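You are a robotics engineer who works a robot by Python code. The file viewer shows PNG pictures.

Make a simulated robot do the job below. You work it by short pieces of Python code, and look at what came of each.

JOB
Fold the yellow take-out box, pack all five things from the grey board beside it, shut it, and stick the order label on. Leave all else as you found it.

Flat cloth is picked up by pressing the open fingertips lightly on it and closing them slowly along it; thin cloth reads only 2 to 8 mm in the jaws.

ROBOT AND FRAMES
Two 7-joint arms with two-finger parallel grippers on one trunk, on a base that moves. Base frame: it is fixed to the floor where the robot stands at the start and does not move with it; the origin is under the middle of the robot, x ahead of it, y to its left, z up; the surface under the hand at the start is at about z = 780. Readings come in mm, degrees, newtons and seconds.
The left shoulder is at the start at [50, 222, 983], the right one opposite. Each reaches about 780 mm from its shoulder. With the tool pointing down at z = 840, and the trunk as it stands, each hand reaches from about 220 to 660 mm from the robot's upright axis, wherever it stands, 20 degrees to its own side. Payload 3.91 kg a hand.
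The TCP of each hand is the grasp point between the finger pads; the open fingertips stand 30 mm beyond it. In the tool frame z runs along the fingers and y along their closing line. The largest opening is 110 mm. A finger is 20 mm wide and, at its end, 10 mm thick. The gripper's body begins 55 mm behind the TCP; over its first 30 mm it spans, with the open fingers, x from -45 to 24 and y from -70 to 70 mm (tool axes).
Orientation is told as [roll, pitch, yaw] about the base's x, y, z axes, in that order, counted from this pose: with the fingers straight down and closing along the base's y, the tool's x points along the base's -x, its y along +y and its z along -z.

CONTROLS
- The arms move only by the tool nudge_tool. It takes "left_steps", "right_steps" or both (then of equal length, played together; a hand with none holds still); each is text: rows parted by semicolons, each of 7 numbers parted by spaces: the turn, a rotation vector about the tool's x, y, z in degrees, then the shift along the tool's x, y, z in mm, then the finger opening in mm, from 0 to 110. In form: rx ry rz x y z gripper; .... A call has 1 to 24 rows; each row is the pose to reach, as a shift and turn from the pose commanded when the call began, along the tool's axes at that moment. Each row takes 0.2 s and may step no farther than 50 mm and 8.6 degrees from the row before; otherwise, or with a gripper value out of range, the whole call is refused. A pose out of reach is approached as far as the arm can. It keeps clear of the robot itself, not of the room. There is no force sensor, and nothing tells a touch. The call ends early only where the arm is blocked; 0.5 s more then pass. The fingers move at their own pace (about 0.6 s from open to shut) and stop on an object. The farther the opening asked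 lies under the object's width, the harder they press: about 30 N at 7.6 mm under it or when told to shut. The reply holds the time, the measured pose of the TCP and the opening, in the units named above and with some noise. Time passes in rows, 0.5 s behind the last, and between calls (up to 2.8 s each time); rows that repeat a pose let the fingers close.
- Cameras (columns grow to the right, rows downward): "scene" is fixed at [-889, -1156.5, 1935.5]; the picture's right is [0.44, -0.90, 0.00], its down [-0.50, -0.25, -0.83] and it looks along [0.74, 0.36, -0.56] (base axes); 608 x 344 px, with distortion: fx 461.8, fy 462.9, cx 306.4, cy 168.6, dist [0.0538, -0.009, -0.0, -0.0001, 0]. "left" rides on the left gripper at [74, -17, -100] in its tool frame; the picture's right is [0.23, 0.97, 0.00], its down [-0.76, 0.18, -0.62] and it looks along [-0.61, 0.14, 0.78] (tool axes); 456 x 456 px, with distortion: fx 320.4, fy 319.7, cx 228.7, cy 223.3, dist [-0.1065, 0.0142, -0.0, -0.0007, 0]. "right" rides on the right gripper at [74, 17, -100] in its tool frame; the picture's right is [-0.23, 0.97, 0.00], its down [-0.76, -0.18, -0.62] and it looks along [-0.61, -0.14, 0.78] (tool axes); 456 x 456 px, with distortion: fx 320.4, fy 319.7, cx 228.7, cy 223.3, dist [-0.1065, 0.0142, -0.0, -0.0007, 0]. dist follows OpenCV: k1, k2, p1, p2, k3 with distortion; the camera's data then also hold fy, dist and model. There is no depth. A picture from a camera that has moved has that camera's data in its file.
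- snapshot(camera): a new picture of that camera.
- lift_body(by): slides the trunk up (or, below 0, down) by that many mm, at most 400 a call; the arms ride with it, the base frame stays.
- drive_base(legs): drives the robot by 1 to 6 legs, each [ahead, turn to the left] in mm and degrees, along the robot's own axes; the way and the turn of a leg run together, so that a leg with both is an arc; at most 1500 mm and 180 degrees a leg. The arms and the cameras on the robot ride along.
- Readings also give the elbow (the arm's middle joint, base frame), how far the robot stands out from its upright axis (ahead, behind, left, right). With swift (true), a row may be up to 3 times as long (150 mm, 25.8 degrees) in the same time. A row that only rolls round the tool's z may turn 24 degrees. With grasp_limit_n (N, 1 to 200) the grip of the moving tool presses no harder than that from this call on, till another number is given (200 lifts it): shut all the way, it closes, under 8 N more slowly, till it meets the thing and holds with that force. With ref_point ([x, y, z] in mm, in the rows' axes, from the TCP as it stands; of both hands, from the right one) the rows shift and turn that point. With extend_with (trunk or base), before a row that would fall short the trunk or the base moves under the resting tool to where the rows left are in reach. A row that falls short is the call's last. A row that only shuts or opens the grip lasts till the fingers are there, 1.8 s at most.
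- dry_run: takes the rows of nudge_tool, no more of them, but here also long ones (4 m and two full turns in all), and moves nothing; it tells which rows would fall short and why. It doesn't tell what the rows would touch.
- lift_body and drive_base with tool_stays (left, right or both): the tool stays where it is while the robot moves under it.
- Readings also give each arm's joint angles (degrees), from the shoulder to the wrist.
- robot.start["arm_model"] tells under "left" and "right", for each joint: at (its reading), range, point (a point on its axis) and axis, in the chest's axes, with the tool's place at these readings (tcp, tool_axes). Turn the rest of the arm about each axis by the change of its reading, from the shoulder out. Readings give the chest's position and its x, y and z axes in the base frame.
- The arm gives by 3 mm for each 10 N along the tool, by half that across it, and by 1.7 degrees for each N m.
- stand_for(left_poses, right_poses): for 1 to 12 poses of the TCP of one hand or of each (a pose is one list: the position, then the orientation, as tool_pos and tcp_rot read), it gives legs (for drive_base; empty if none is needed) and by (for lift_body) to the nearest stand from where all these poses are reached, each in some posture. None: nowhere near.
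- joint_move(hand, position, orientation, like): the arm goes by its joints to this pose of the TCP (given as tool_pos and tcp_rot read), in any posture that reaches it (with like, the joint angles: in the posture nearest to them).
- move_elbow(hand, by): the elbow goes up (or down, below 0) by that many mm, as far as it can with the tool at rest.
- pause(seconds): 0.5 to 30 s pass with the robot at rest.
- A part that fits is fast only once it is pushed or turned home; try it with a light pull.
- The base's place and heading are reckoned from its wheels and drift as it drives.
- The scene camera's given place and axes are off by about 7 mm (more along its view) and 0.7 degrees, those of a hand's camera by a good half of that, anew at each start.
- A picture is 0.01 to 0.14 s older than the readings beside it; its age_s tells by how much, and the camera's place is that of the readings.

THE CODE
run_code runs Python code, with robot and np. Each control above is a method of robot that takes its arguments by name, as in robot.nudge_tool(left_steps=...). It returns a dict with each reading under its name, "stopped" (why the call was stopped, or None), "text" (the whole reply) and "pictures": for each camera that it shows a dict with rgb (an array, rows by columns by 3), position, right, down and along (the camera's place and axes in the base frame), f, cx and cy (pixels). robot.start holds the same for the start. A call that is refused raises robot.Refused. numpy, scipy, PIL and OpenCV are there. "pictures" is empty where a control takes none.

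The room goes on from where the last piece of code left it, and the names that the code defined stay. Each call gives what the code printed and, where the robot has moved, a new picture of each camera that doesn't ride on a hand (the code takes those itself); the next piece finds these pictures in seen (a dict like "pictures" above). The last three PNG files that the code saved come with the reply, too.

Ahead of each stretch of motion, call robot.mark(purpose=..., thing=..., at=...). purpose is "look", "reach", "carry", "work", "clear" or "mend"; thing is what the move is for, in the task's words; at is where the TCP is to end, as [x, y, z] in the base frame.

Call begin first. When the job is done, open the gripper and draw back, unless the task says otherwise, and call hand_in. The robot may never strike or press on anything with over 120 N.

Request:
begin()

```text
The code runs in /workdir/runs/start0.
time_s: 0.0
left_tool_pos: [388.4, 308.7, 1036.0]
left_tcp_rot: [0.0, 0.1, 0.0]
left_opening: 110.0
left_joint angles: [131.1, 58.1, -97.3, 95.0, -64.8, 115.2, -138.8]
left_elbow: [184.5, 463.1, 1096.2]
right_tool_pos: [316.0, -341.5, 1039.7]
right_tcp_rot: [0.0, 0.1, 0.0]
right_opening: 109.9
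right_joint angles: [-2.2, 121.4, 31.4, 106.6, -50.6, 104.3, -148.6]
right_elbow: [74.3, -470.5, 1145.1]
trunk travel left (down, up): [-225.0, 257.0]
robot x, y, heading: [-0.3, -1.1, -0.1]
stands out: [436.0, 293.0, 529.0, 544.0]
chest position: [-0.3, 0.8, 983.4]
chest axes: [[1.0, 0.0, 0.0], [0.0, 1.0, 0.0], [0.0, 0.0, 1.0]]
at 0 s; pictures: scene
```

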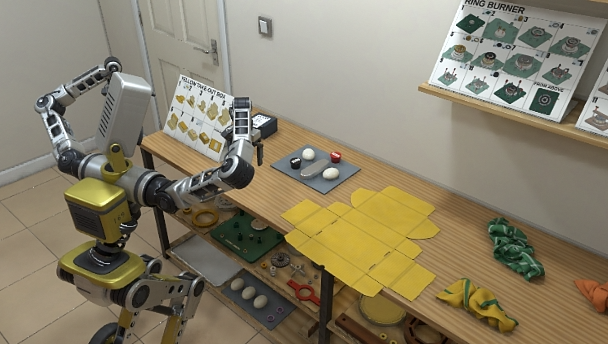

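```python
from PIL import Image
import cv2, json
print(robot.start.keys())
print(robot.start['arm_model'])
def save(p,name,scale=2):
    im=Image.fromarray(np.asarray(p['rgb']).astype(np.uint8))
    im=im.resize((im.width*scale,im.height*scale),Image.LANCZOS); im.save(name)
P={}
for c in ['scene','left','right']:
    r=robot.snapshot(camera=c)
    p=r['pictures'][c]; P[c]=p
    print({k:v for k,v in p.items() if k!='rgb'})
    save(p,c+'0.png',3 if c=='scene' else 2)
print(r['text'])
```

```text
dict_keys(['stopped', 'text', 'time_s', 'left_tool_pos', 'left_tcp_rot', 'left_opening', 'left_joint angles', 'left_elbow', 'right_tool_pos', 'right_tcp_rot', 'right_opening', 'right_joint angles', 'right_elbow', 'trunk travel left (down, up)', 'robot x, y, heading', 'stands out', 'chest position', 'chest axes', 'pictures', 'arm_model'])
{'left': {'at': [131.11, 58.06, -97.34, 94.95, -64.75, 115.16, -138.81], 'range': [[-66.0, 170.0], [-23.0, 147.0], [-147.0, 147.0], [2.0, 144.0], [-164.0, 164.0], [-115.0, 115.0], [-172.0, 172.0]], 'point': [[50.0, 157.8, 0.0], [50.0, 222.2, 0.0], [85.6, 298.0, 31.0], [183.0, 464.3, 112.6], [254.9, 425.4, 159.6], [388.3, 308.7, 242.9], [388.3, 308.7, 187.9]], 'axis': [[0.0, -1.0, 0.0], [-0.6575, 0.0, 0.7535], [-0.3986, -0.8486, -0.3478], [0.5703, 0.0676, -0.8186], [-0.6811, 0.596, -0.4253], [0.6585, 0.7526, -0.0001], [-0.0001, 0.0002, 1.0]], 'slides': [False, False, False, False, False, False, False], 'tcp': [388.3, 308.6, 52.9], 'tool_axes': [[-1.0, 0.0, -0.0001], [0.0, 1.0, -0.0002], [0.0001, -0.0002, -1.0]]}, 'right': {'at': [-2.24, 121.35, 31.43, 106.57, -50.57, 104.25, -148.63], 'range': [[-66.0, 170.0], [-23.0, 147.0], [-147.0, 147.0], [2.0, 144.0], [-164.0, 164.0], [-115.0, 115.0], [-172.0, 172.0]], 'point': [[50.0, -157.8, 0.0], [50.0, -222.2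, 0.0], [51.8, -298.5, 46.4], [73.5, -471.0, 163.0], [155.1, -439.4, 198.0], [317.3, -340.8, 246.2], [317.3, -340.8, 191.2]], 'axis': [[0.0, -1.0, 0.0], [-0.9992, 0.0, 0.0391], [0.0203, -0.854, 0.5199], [-0.4926, 0.444, 0.7485], [0.8281, 0.5036, 0.2463], [-0.5195, 0.8544, -0.0001], [0.0002, 0.0, -1.0]], 'slides': [False, False, False, False, False, False, False], 'tcp': [317.3, -340.8, 56.2], 'tool_axes': [[-1.0, 0.0012, -0.0002], [0.0012, 1.0, 0.0], [0.0002, 0.0, -1.0]]}}
{'position': array([ -889. , -1156.5,  1935.5]), 'right': array([ 0.4392, -0.8984,  0.    ]), 'down': array([-0.5025, -0.2456, -0.829 ]), 'along': array([ 0.7448,  0.3641, -0.5593]), 'f': 461.8, 'cx': 306.4, 'cy': 168.6, 'fy': 462.9, 'dist': array([ 0.0538, -0.009 , -0.    , -0.0001,  0.    ]), 'model': 'radial', 'age_s': 0.102}
{'position': array([ 315.6,  292.9, 1138.4]), 'right': array([-2.267e-01,  9.739e-01, -6.000e-04]), 'down': array([0.7601, 0.1773, 0.6251]), 'along': array([ 0.609 ,  0.1413, -0.7805]), 'f': 320.4, 'cx': 228.7, 'cy': 223.3, 'fy': 319.7, 'dist': array([-0.1065,  0.0142, -0.    , -0.0007,  0.    ]), 'model': 'radial', 'age_s': 0.023}
{'position': array([ 244.8, -323. , 1140.1]), 'right': array([ 2.294e-01,  9.734e-01, -8.000e-04]), 'down': array([ 0.7613, -0.1789,  0.6233]), 'along': array([ 0.6066, -0.1435, -0.7819]), 'f': 320.4, 'cx': 228.7, 'cy': 223.3, 'fy': 319.7, 'dist': array([-0.1065,  0.0142, -0.    , -0.0007,  0.    ]), 'model': 'radial', 'age_s': 0.037}
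taken
at 0 s; pictures: scene0.png, left0.png, right0.png
```

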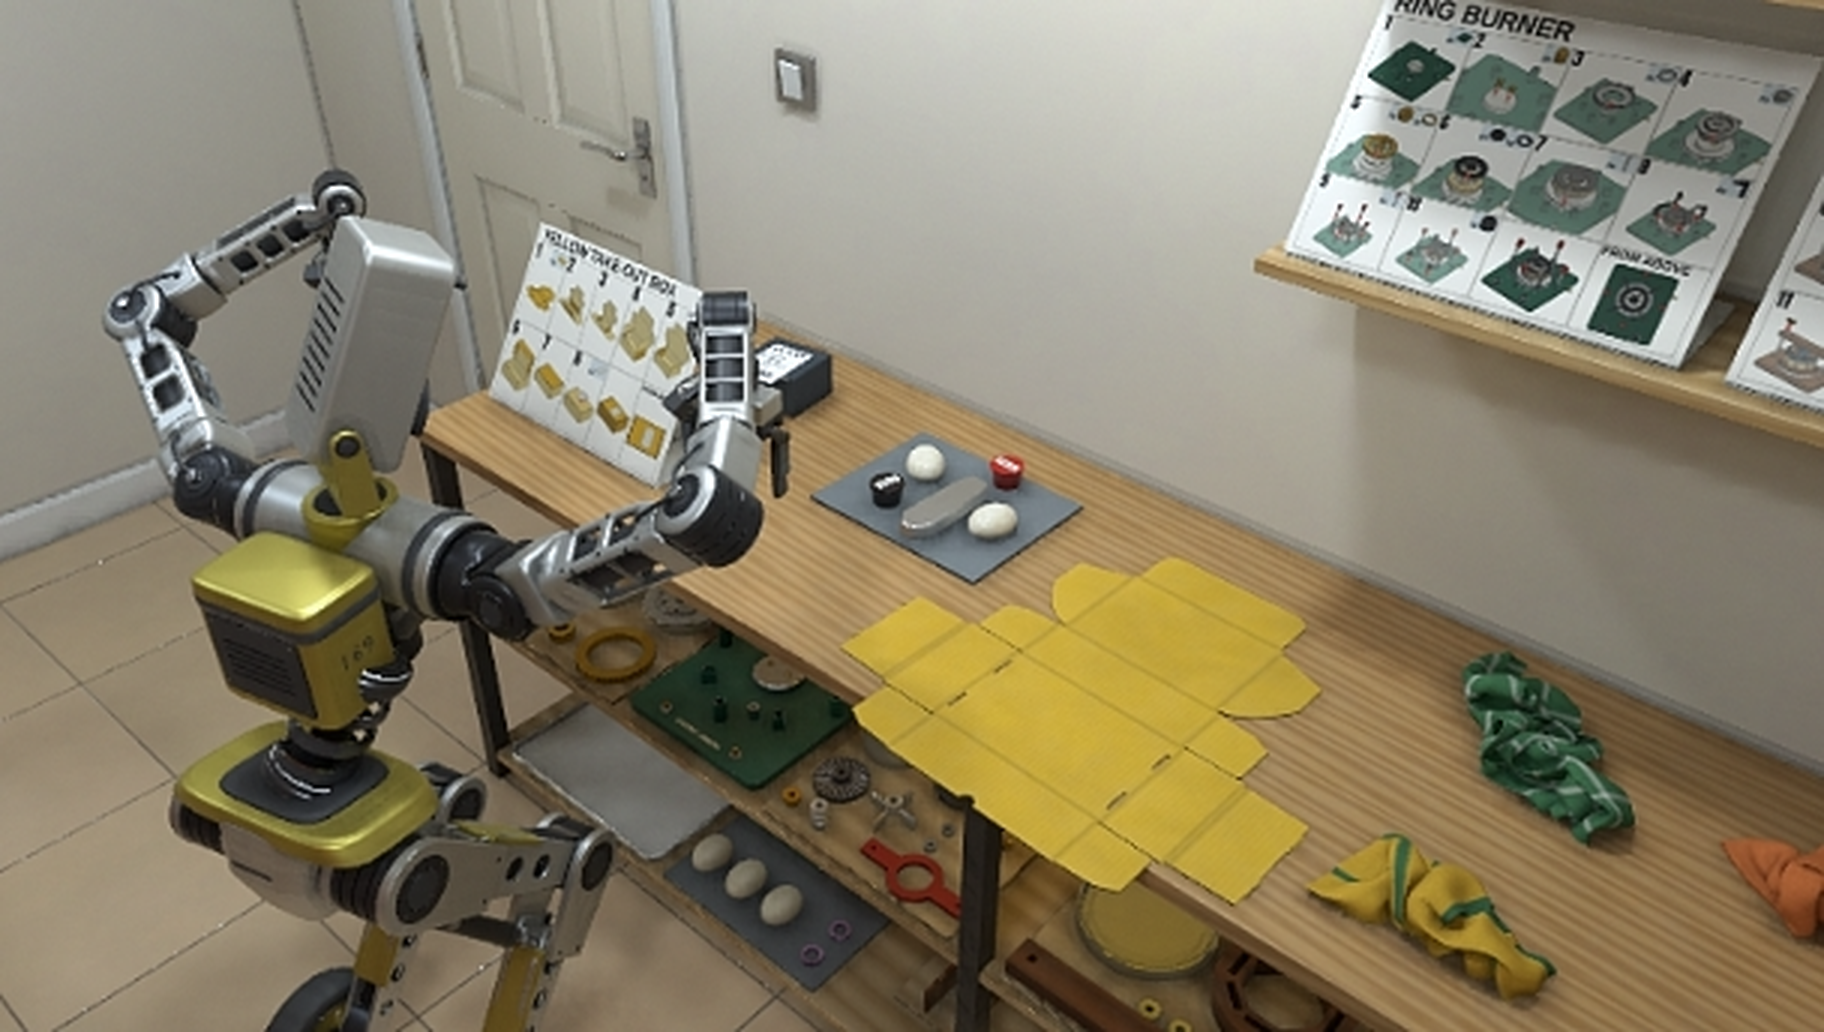

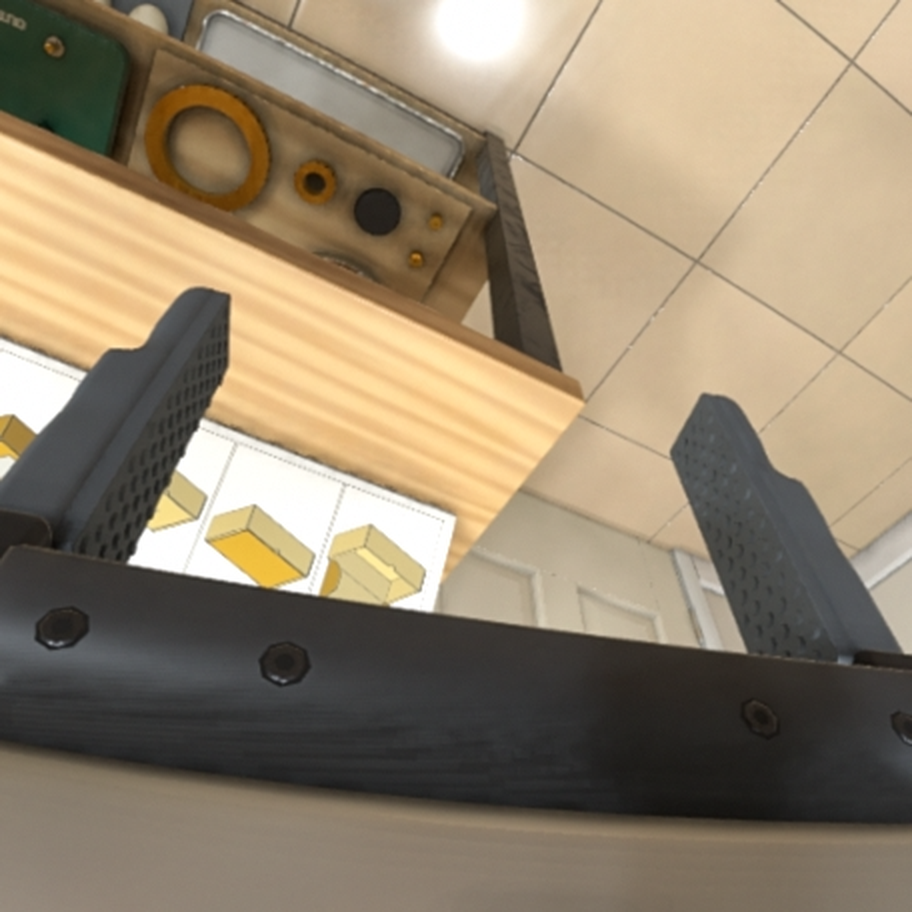

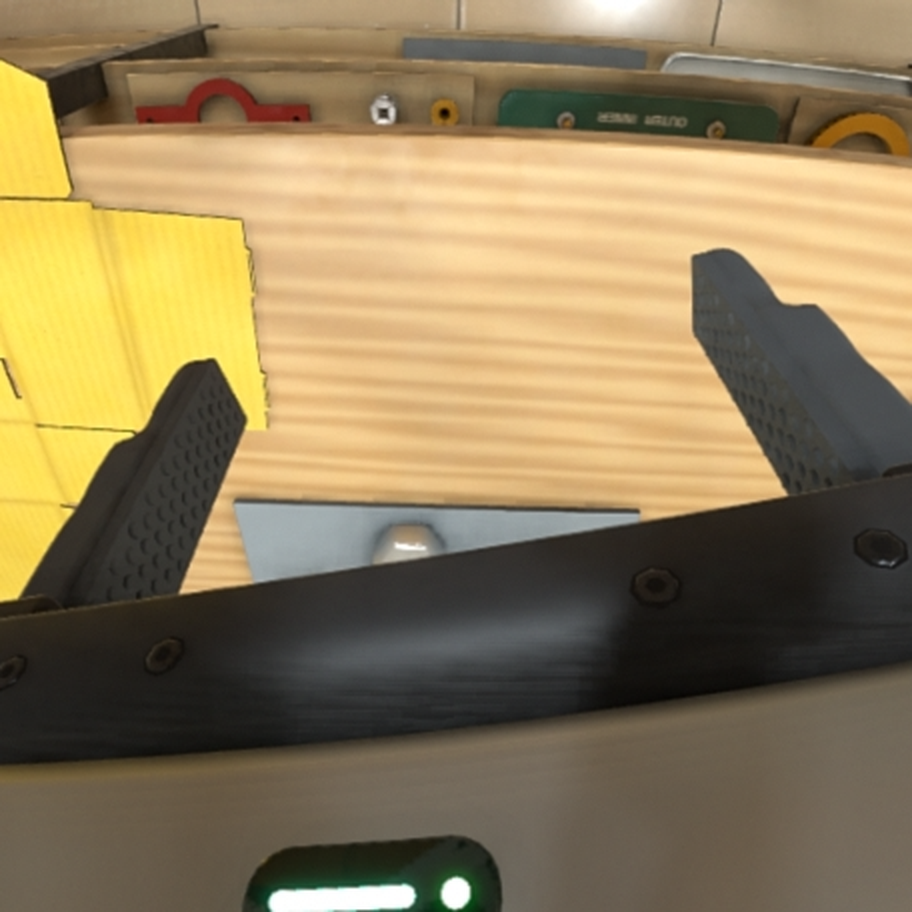

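```python
from scipy.spatial.transform import Rotation as Rot
def snap(c,n=1):
    ims=[]
    for i in range(n):
        p=robot.snapshot(camera=c)['pictures'][c]; ims.append(np.asarray(p['rgb']).astype(float))
    p=dict(p); p['rgb']=np.mean(ims,0); return p
def Kmat(p): return np.array([[p['f'],0,p['cx']],[0,p['fy'],p['cy']],[0,0,1.]])
def Rcam(p): return np.array([p['right'],p['down'],p['along']],float)
def ray(p,uv):
    uv=np.asarray(uv,float).reshape(-1,1,2)
    n=cv2.undistortPointsIter(uv,Kmat(p),np.asarray(p['dist'],float),None,None,(3,50,1e-9)).reshape(-1,2)
    d=np.c_[n,np.ones(len(n))]@Rcam(p); return d/np.linalg.norm(d,axis=1)[:,None]
def onz(p,uv,z=780):
    d=ray(p,uv); o=np.asarray(p['position'],float)
    return o+d*((z-o[2])/d[:,2])[:,None]
def proj(p,X):
    X=np.asarray(X,float).reshape(-1,3)
    c=(X-p['position'])@Rcam(p).T
    x=c[:,0]/c[:,2]; y=c[:,1]/c[:,2]; k1,k2,p1,p2,k3=p['dist']; r2=x*x+y*y
    f=1+k1*r2+k2*r2**2+k3*r2**3
    xd=x*f+2*p1*x*y+p2*(r2+2*x*x); yd=y*f+p1*(r2+2*y*y)+2*p2*x*y
    uv=np.c_[p['f']*xd+p['cx'],p['fy']*yd+p['cy']]
    uv[(c[:,2]<=1)|(r2>2.2)]=-1000
    return uv
def crop(p,box,name,s=6,rot=False):
    a=np.clip(p['rgb'],0,255).astype(np.uint8)[box[1]:box[3],box[0]:box[2]]
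    a=cv2.resize(a,None,fx=s,fy=s,interpolation=cv2.INTER_CUBIC)
    if rot: a=a[::-1,::-1]
    Image.fromarray(np.ascontiguousarray(a)).save(name)
def ortho(p,xr,yr,z,name,s=1.5,grid=50):
    xs=np.arange(xr[1],xr[0],-1/s); ys=np.arange(yr[1],yr[0],-1/s)
    Y,X=np.meshgrid(ys,xs)
    uv=proj(p,np.c_[X.ravel(),Y.ravel(),np.full(X.size,z)]).astype(np.float32)
    a=cv2.remap(np.clip(p['rgb'],0,255).astype(np.uint8),uv[:,0].reshape(X.shape),uv[:,1].reshape(X.shape),cv2.INTER_CUBIC)
    if grid:
        for x in range(int(np.ceil(xr[0]/grid))*grid,xr[1],grid):
            r=int((xr[1]-x)*s); cv2.putText(a,str(x),(2,r),0,0.45,(0,0,255),1)
            for y in range(int(np.ceil(yr[0]/grid))*grid,yr[1],grid):
                c=int((yr[1]-y)*s); cv2.drawMarker(a,(c,r),(0,0,255),cv2.MARKER_CROSS,6,1)
        for y in range(int(np.ceil(yr[0]/grid))*grid,yr[1],grid):
            c=int((yr[1]-y)*s); cv2.putText(a,str(y),(c-15,12),0,0.45,(0,0,255),1)
    Image.fromarray(a).save(name); return a
S0=snap('scene',12)
ortho(S0,(100,950),(-1150,-100),780,'o.png',1.4)
crop(S0,(155,65,285,170),'c.png',10)
crop(S0,(270,175,450,310),'c2.png',8)
```

```text
at 0 s; pictures: o.png, c.png, c2.png
```

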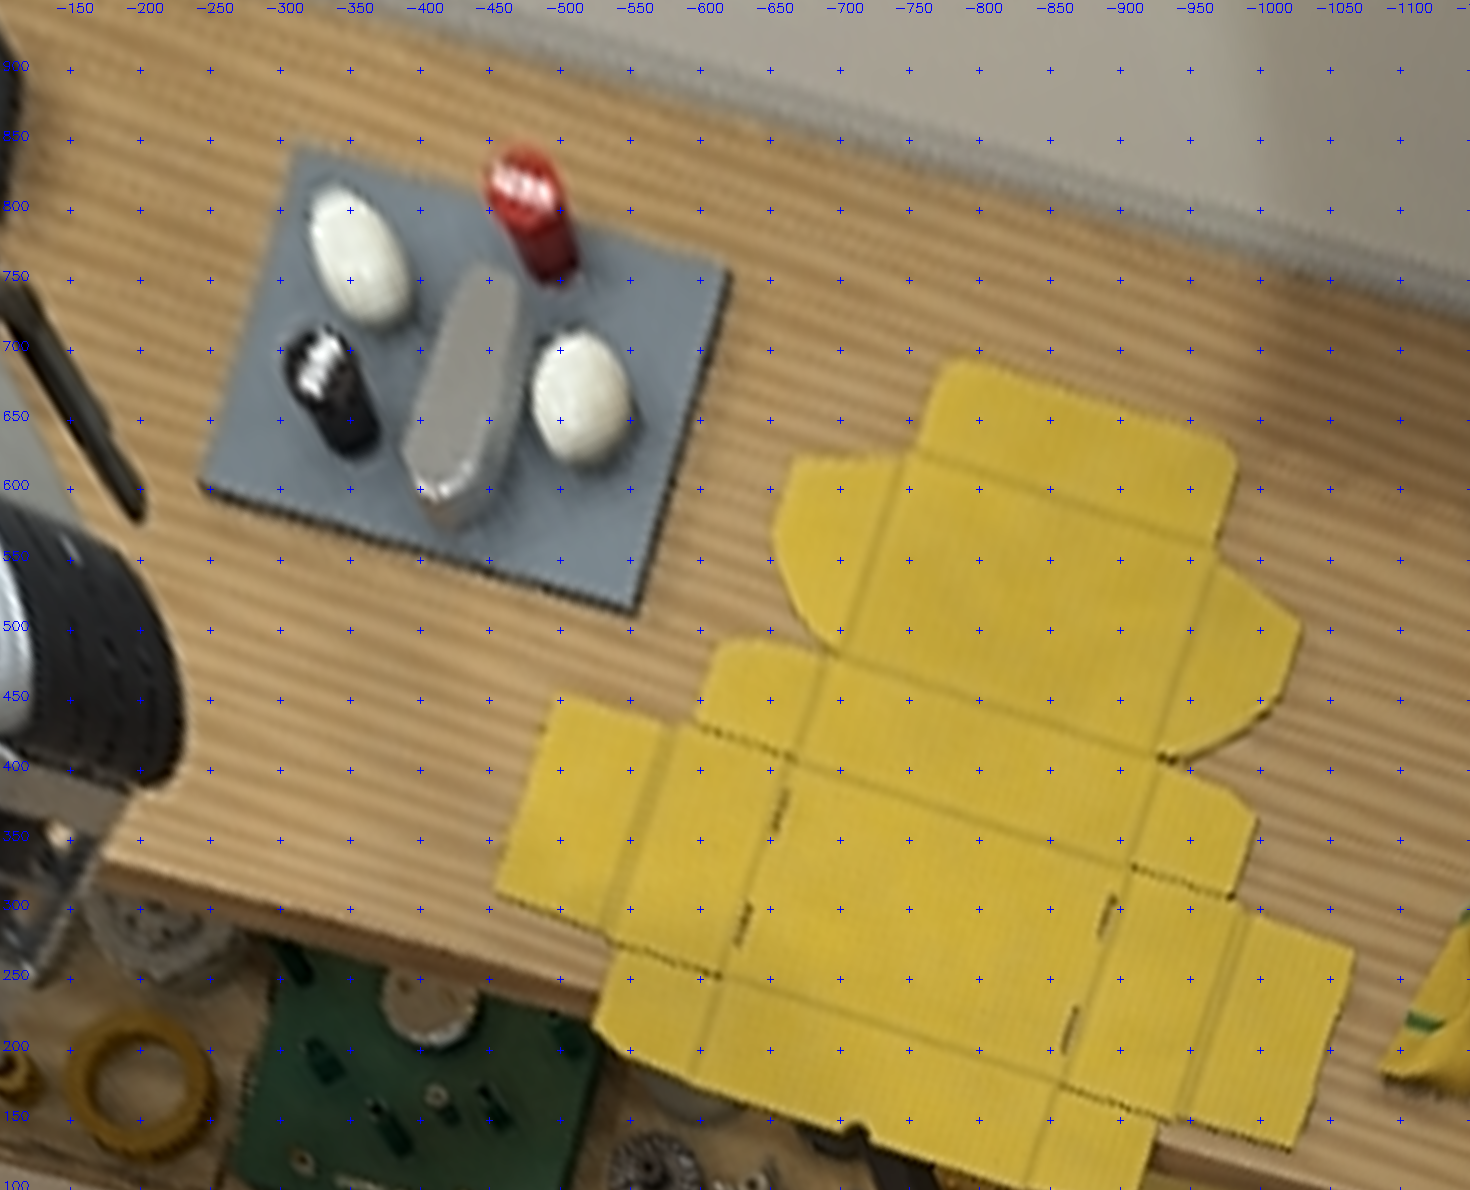

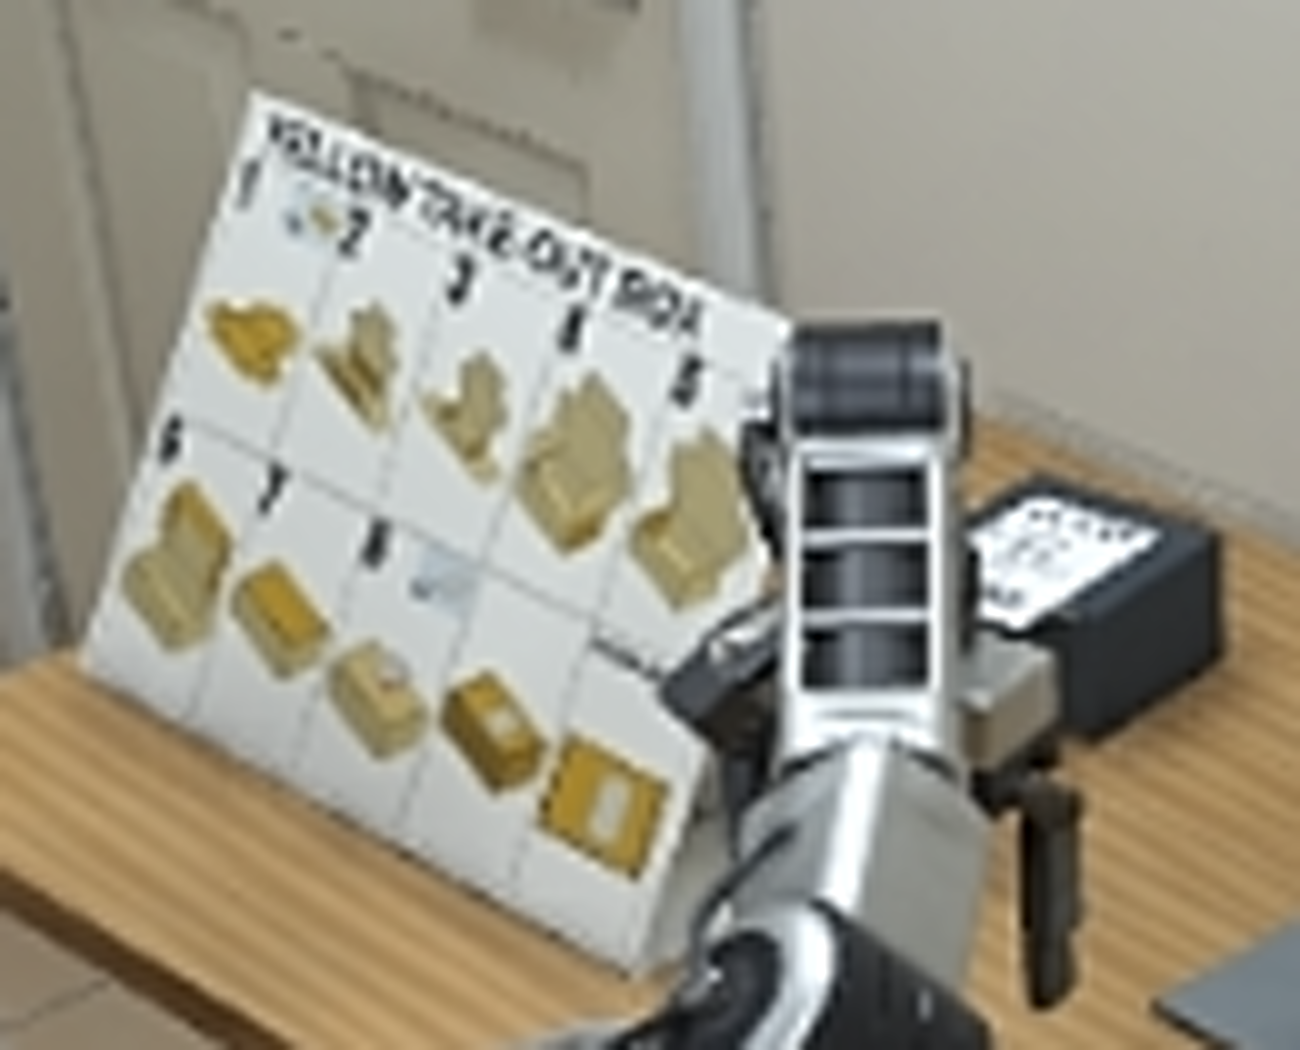

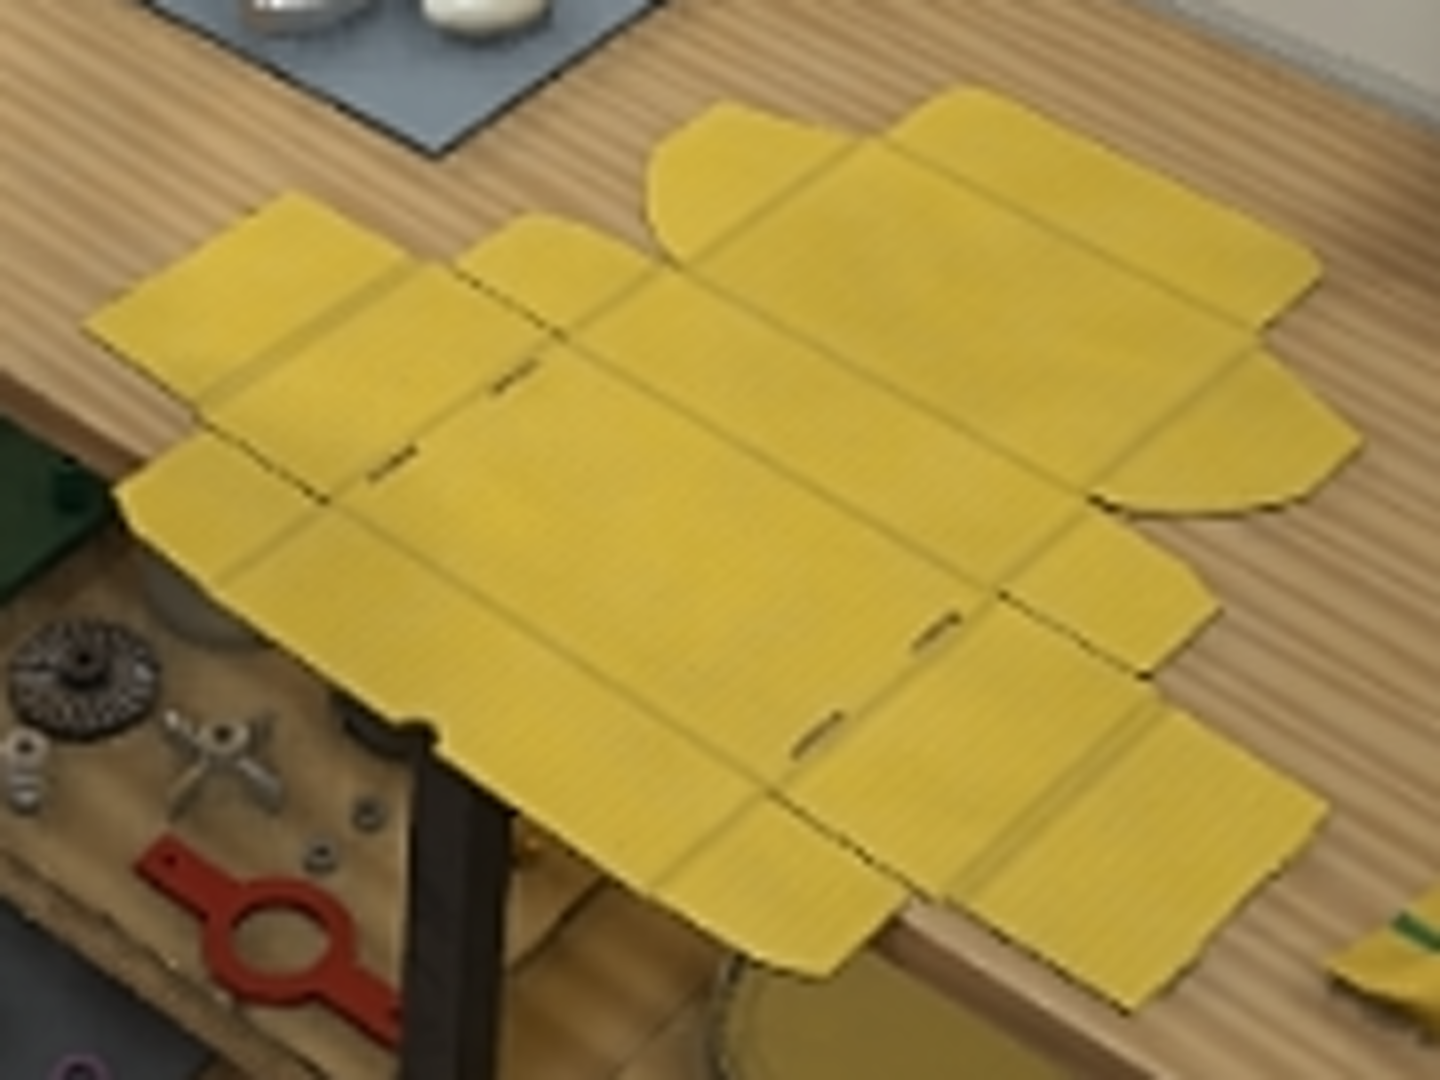

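```python
print(onz(S0,[[163,131.5],[218.5,162.5]]))
print('label disp',onz(S0,[[264,139],[277,130]]))
ortho(S0,(200,1100),(-300,500),780,'o.png',1.3)
A=onz(S0,[[163,131.5],[218.5,162.5]]); u=(A[1]-A[0]); u/=np.linalg.norm(u); print(u)
# top-left corner lies in the plane normal to u through A[0]
d=ray(S0,[[180.5,74]])[0]; o=S0['position']; t=((A[0]-o)@u)/(d@u); print(o+t*d)
print(onz(S0,[[139.5,144],[600,334]]))
crop(S0,(20,180,260,344),'c.png',6)
```

```text
[[631.96977787 392.38879898 780.        ]
 [518.46071584 -22.92246938 780.        ]]
label disp [[ 792.04378176 -101.65098171  780.        ]
 [ 899.43688378 -115.28752992  780.        ]]
[-0.2636413  -0.96462079  0.        ]
[ 780.81251768  351.70846817 1038.69990661]
[[  486.47176089   411.25506954   780.        ]
 [  257.98784994 -1536.41278004   780.        ]]
at 0 s; pictures: o.png, c.png
```

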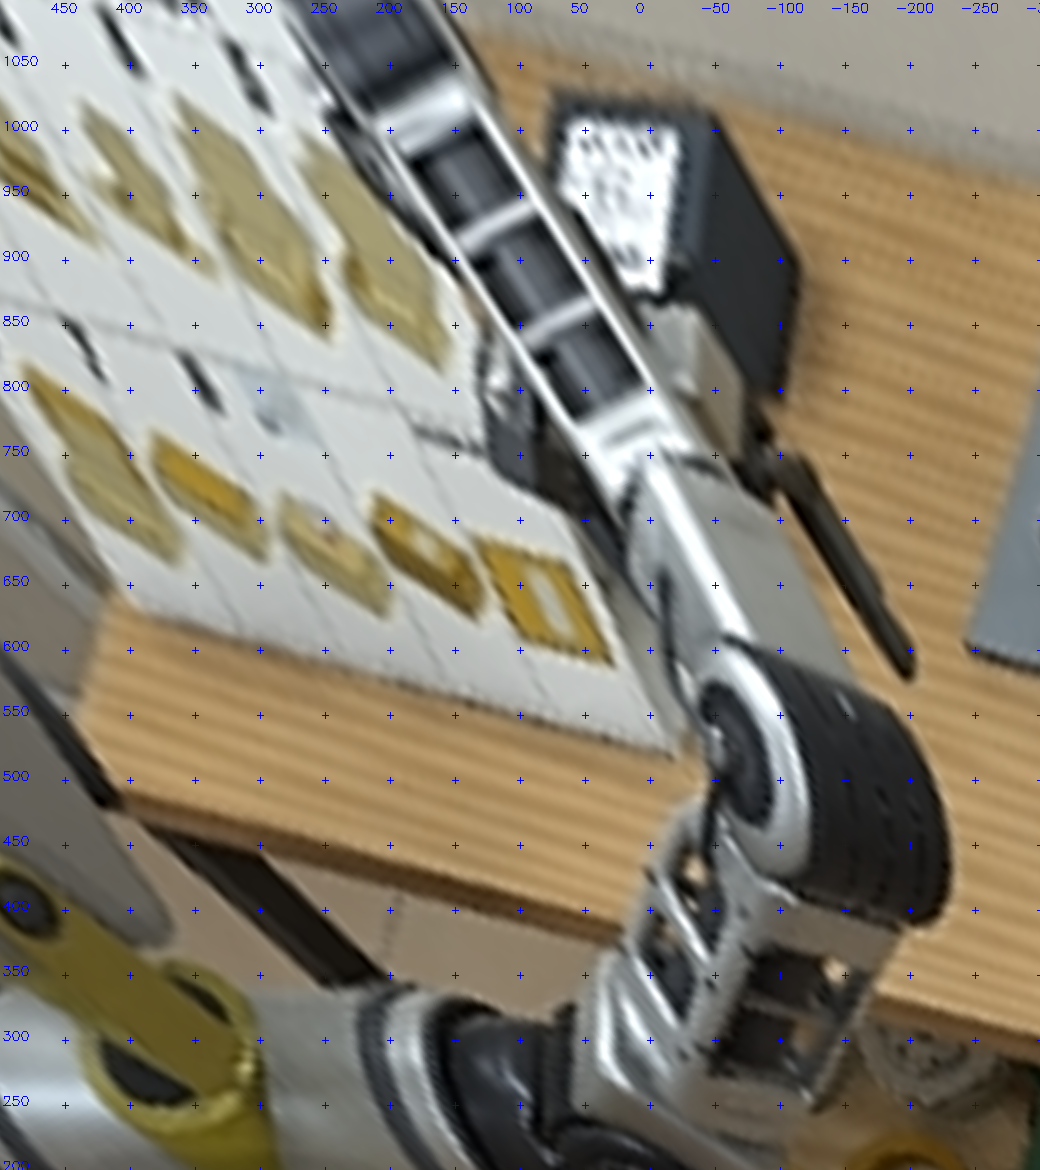

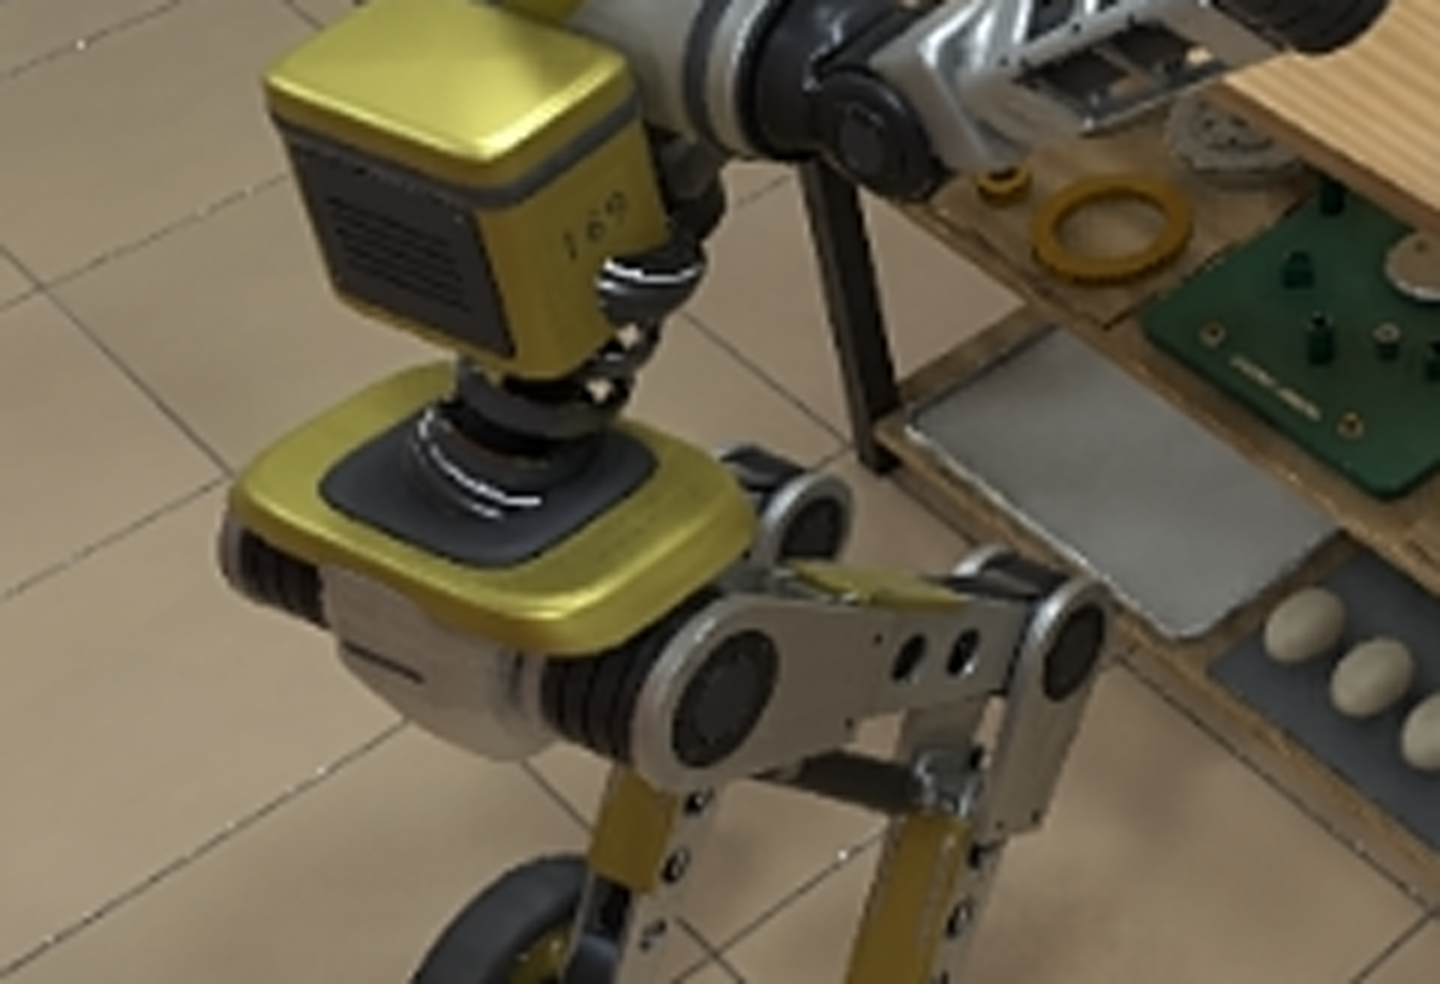

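```python
R0=np.diag([-1.,1,-1])
def Rrpy(rpy): return Rot.from_euler('xyz',rpy,degrees=True).as_matrix()@R0
def rpy(R): return Rot.from_matrix(R@R0).as_euler('xyz',degrees=True)
def unit(v): v=np.asarray(v,float); return v/np.linalg.norm(v)
def Rax(a,deg): return Rot.from_rotvec(unit(a)*np.radians(deg)).as_matrix()
CMD={}; LAST={}
def sync(r,hands=('left','right')):
    for h in hands:
        g=CMD[h][2] if h in CMD else 110
        CMD[h]=[np.array(r[h+'_tool_pos'],float),Rrpy(r[h+'_tcp_rot']),g]
sync(robot.start); LAST.update(robot.start)
def rowtxt(h,poses):
    p0,Rr,_=CMD[h]; out=[]
    for p,R,g in poses:
        rv=Rot.from_matrix(Rr.T@R).as_rotvec(degrees=True); s=Rr.T@(np.asarray(p,float)-p0)
        out.append(' '.join('%.2f'%v for v in [*rv,*s,min(110,max(0,g))]))
    return '; '.join(out)
def interp(a,b,step=45,astep=8,n=None):
    rv=Rot.from_matrix(a[1].T@b[1]).as_rotvec()
    if n is None: n=max(1,int(np.ceil(max(np.linalg.norm(np.array(b[0])-a[0])/step,np.degrees(np.linalg.norm(rv))/astep)-1e-6)))
    return [[np.array(a[0])+(np.array(b[0])-a[0])*t,a[1]@Rot.from_rotvec(rv*t).as_matrix(),a[2]+(b[2]-a[2])*t] for t in np.arange(1,n+1)/n]
def path(h,wps,step=45,astep=8,start=None):
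    cur=start or CMD[h]; out=[]
    for w in wps:
        b=[np.array(w[0],float) if w[0] is not None else cur[0], w[1] if w[1] is not None else cur[1], w[2] if w[2] is not None else cur[2]]
        out+=interp(cur,b,w[3] if len(w)>3 else step,astep); cur=b
    return out
def report(r):
    for h in ('left','right'):
        e=np.array(r[h+'_tool_pos'])-CMD[h][0]
        a=np.degrees(np.linalg.norm(Rot.from_matrix(CMD[h][1].T@Rrpy(r[h+'_tcp_rot'])).as_rotvec()))
        print(h,r[h+'_tool_pos'],r[h+'_tcp_rot'],'open',r[h+'_opening'],'err',e.round(1),round(a,1),'q',r[h+'_joint angles'],'elb',r[h+'_elbow'])
    print('t',r['time_s'],'stopped',r['stopped'],'chest',r['chest position'],'base',r['robot x, y, heading'])
def play(left=None,right=None,quiet=False,**kw):
    L={h:list(v) for h,v in (('left',left),('right',right)) if v}
    n=max(len(v) for v in L.values())
    for h in L: L[h]+= [L[h][-1]]*(n-len(L[h]))
    nch=int(np.ceil(n/24)); sz=int(np.ceil(n/nch))
    for i in range(0,n,sz):
        r=robot.nudge_tool(**{h+'_steps':rowtxt(h,v[i:i+sz]) for h,v in L.items()},**kw)
        LAST.update(r)
        for h,v in L.items(): CMD[h]=[np.array(x) if j<2 else x for j,x in enumerate(v[i:i+sz][-1])]
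        if r['stopped']:
            print('STOPPED',r['text']); report(r); sync(r,L.keys()); return r
    if not quiet: report(r)
    return r
def dry(h,poses):
    k=max(1,int(np.ceil(len(poses)/24))); ps=poses[::-1][::k][::-1]
    r=robot.dry_run(**{h+'_steps':rowtxt(h,ps)}); print(r['text']); return r
CAMT={'left':(np.array([74,-17,-100.]),np.array([[0.23,0.97,0],[-0.76,0.18,-0.62],[-0.61,0.14,0.78]])),
      'right':(np.array([74,17,-100.]),np.array([[-0.23,0.97,0],[-0.76,-0.18,-0.62],[-0.61,-0.14,0.78]]))}
def lookpose(h,campos,target,row=140):
    ct,Rc=CAMT[h]; U,_,V=np.linalg.svd(Rc); Rc=U@V
    f=unit(np.array(target,float)-campos); rgt=unit(np.cross([0,0,1],f)); dn=np.cross(f,rgt)
    a=np.arctan((223-row)/320); al=f*np.cos(a)+dn*np.sin(a); dn2=np.cross(al,rgt)
    R=np.array([rgt,dn2,al]).T@Rc
    return np.array(campos)-R@ct,R
p,R=lookpose('left',np.array([300,262,1130.]),[649,165,909]); print(p,rpy(R))
pl=path('left',[(p,R,110)]); print(len(pl)); dry('left',pl)
```

```text
[ 414.83302094  229.82602424 1090.71625545] [  9.06709443 -33.49275776 -31.48971565]
6
every row is in reach
at 0 s; pictures: scene
```

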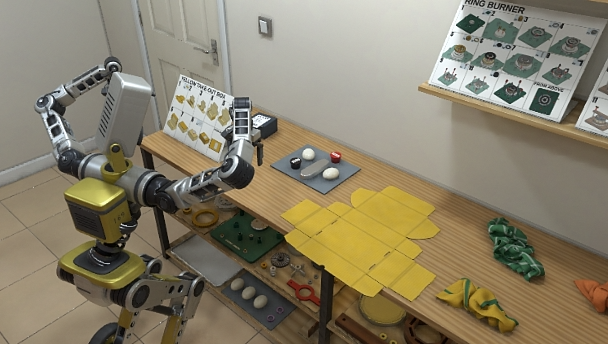

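```python
robot.mark(purpose='look',thing='folding instructions of the yellow take-out box',at=p.tolist())
play(left=pl)
L1=snap('left',8)
crop(L1,(0,0,456,330),'c.png',4,rot=True)
```

```text
left [414.4, 229.4, 1091.1] [9.2, -33.6, -31.5] open 110.0 err [-0.4 -0.4  0.4] 0.2 q [135.9, 58.7, -90.2, 108.9, -75.2, 90.8, -155.0] elb [167.5, 467.0, 1105.4]
right [316.1, -341.5, 1039.7] [0.0, 0.1, 0.0] open 109.9 err [0.1 0.  0. ] 0.0 q [-2.2, 121.5, 31.5, 106.3, -50.4, 104.4, -148.7] elb [74.4, -473.3, 1145.5]
t 1.7 stopped None chest [-0.3, -0.4, 981.5] base [-0.3, -1.1, -0.1]
at 2 s; pictures: scene, c.png
```

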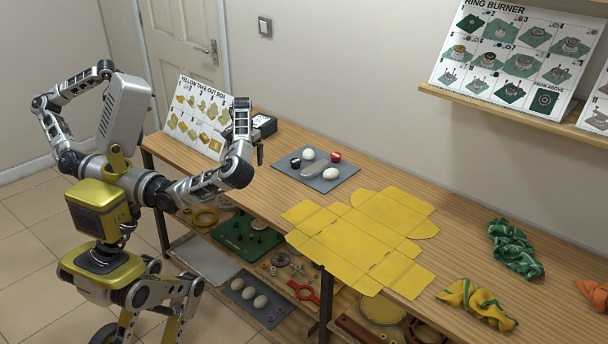

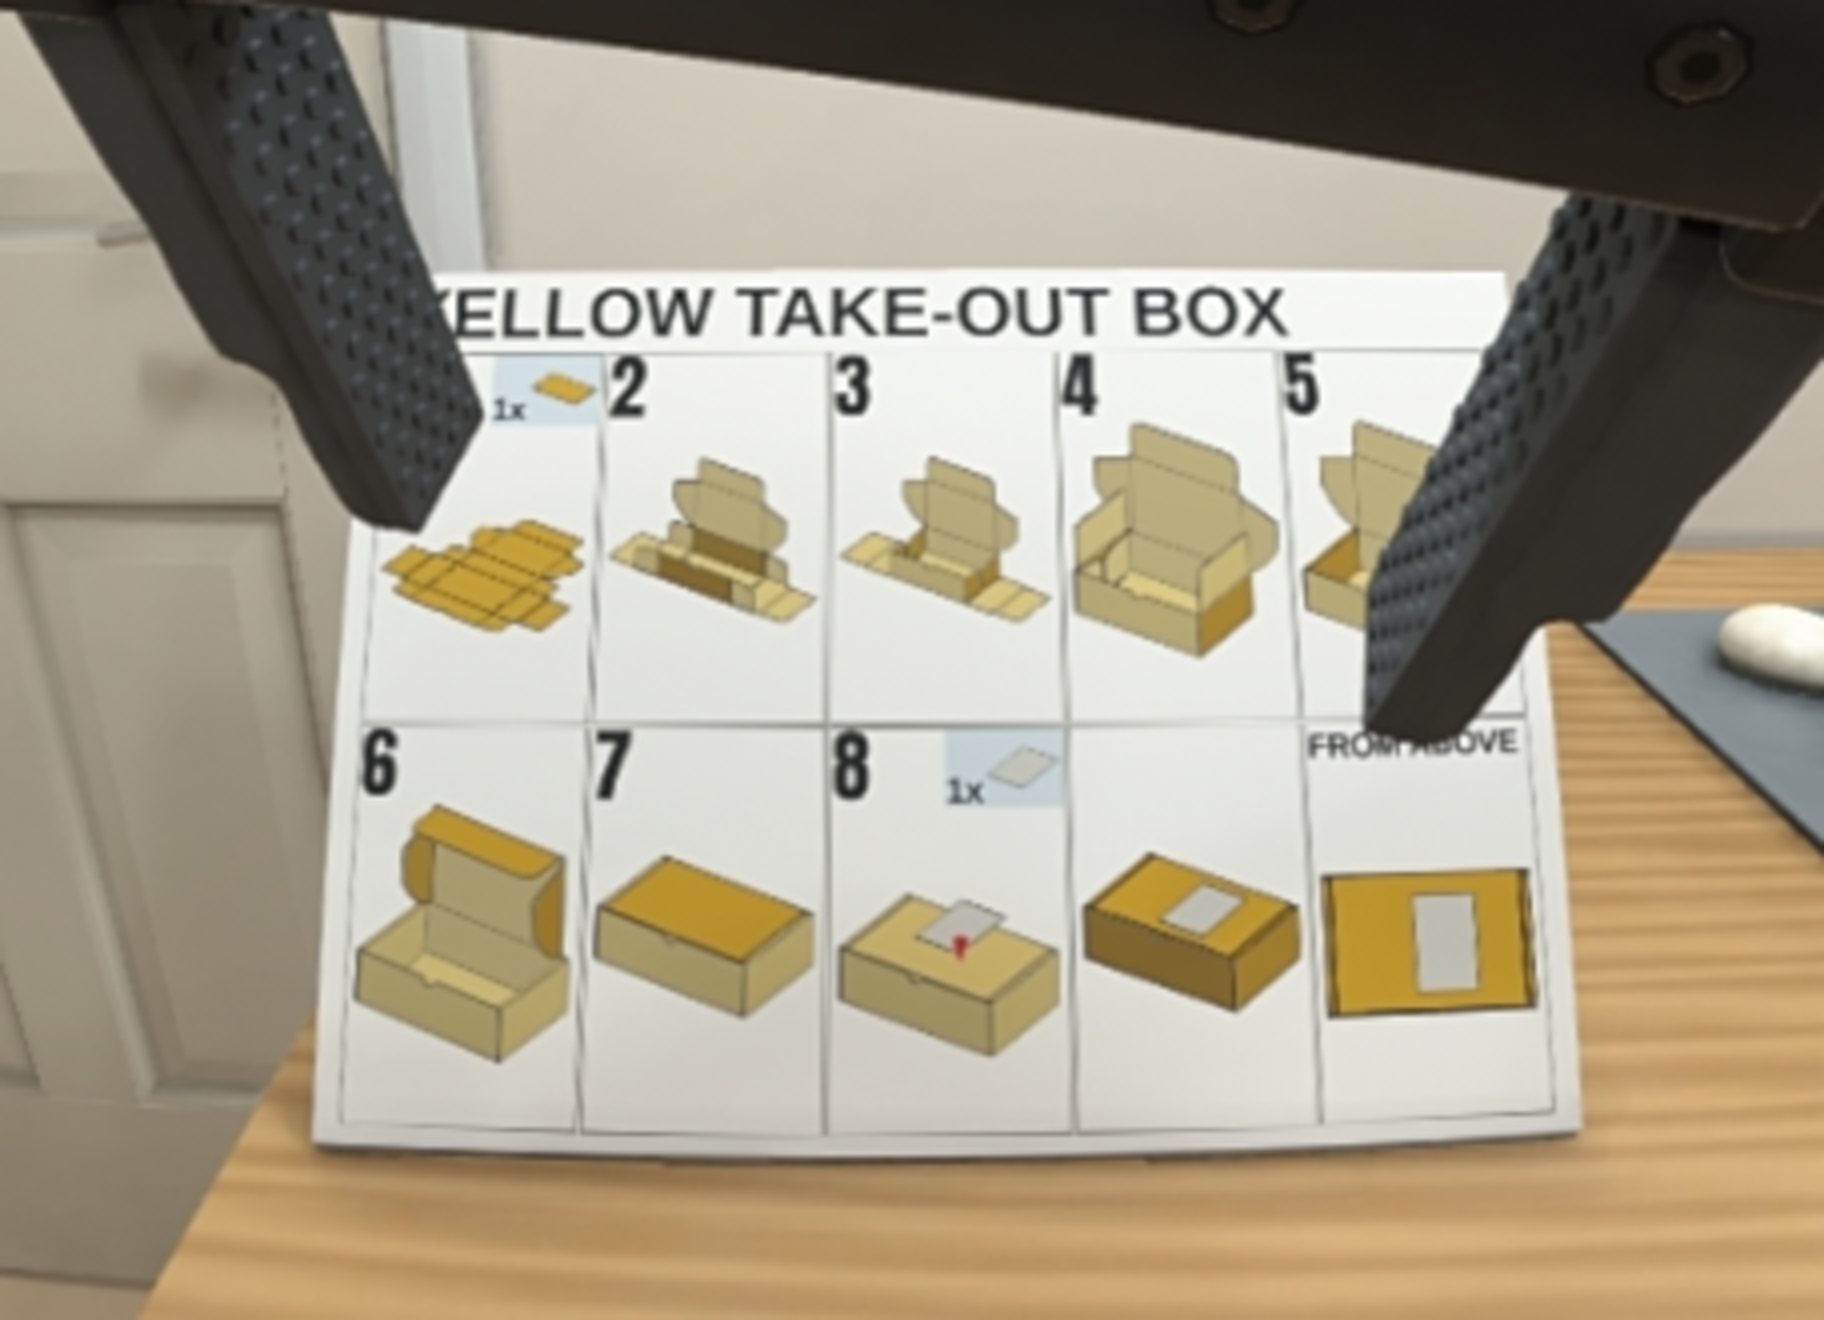

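```python
crop(L1,(90,155,365,235),'c.png',7,rot=True)
crop(L1,(65,55,375,140),'c2.png',6,rot=True)
print(robot.snapshot(camera='scene')['text'])
print(LAST['text'])
```

```text
taken
time_s: 1.7
left_tool_pos: [414.4, 229.4, 1091.1]
left_tcp_rot: [9.2, -33.6, -31.5]
left_opening: 110.0
left_joint angles: [135.9, 58.7, -90.2, 108.9, -75.2, 90.8, -155.0]
left_elbow: [167.5, 467.0, 1105.4]
right_tool_pos: [316.1, -341.5, 1039.7]
right_tcp_rot: [0.0, 0.1, 0.0]
right_opening: 109.9
right_joint angles: [-2.2, 121.5, 31.5, 106.3, -50.4, 104.4, -148.7]
right_elbow: [74.4, -473.3, 1145.5]
left joints allow a turn about the tool's z of: [10.0, -330.0]
trunk travel left (down, up): [-225.0, 257.0]
robot x, y, heading: [-0.3, -1.1, -0.1]
stands out: [465.0, 293.0, 529.0, 544.0]
chest position: [-0.3, -0.4, 981.5]
chest axes: [[1.0, 0.0, -0.0001], [0.0, 1.0, 0.0], [0.0001, 0.0, 1.0]]
at 2 s; pictures: c.png, c2.png
```

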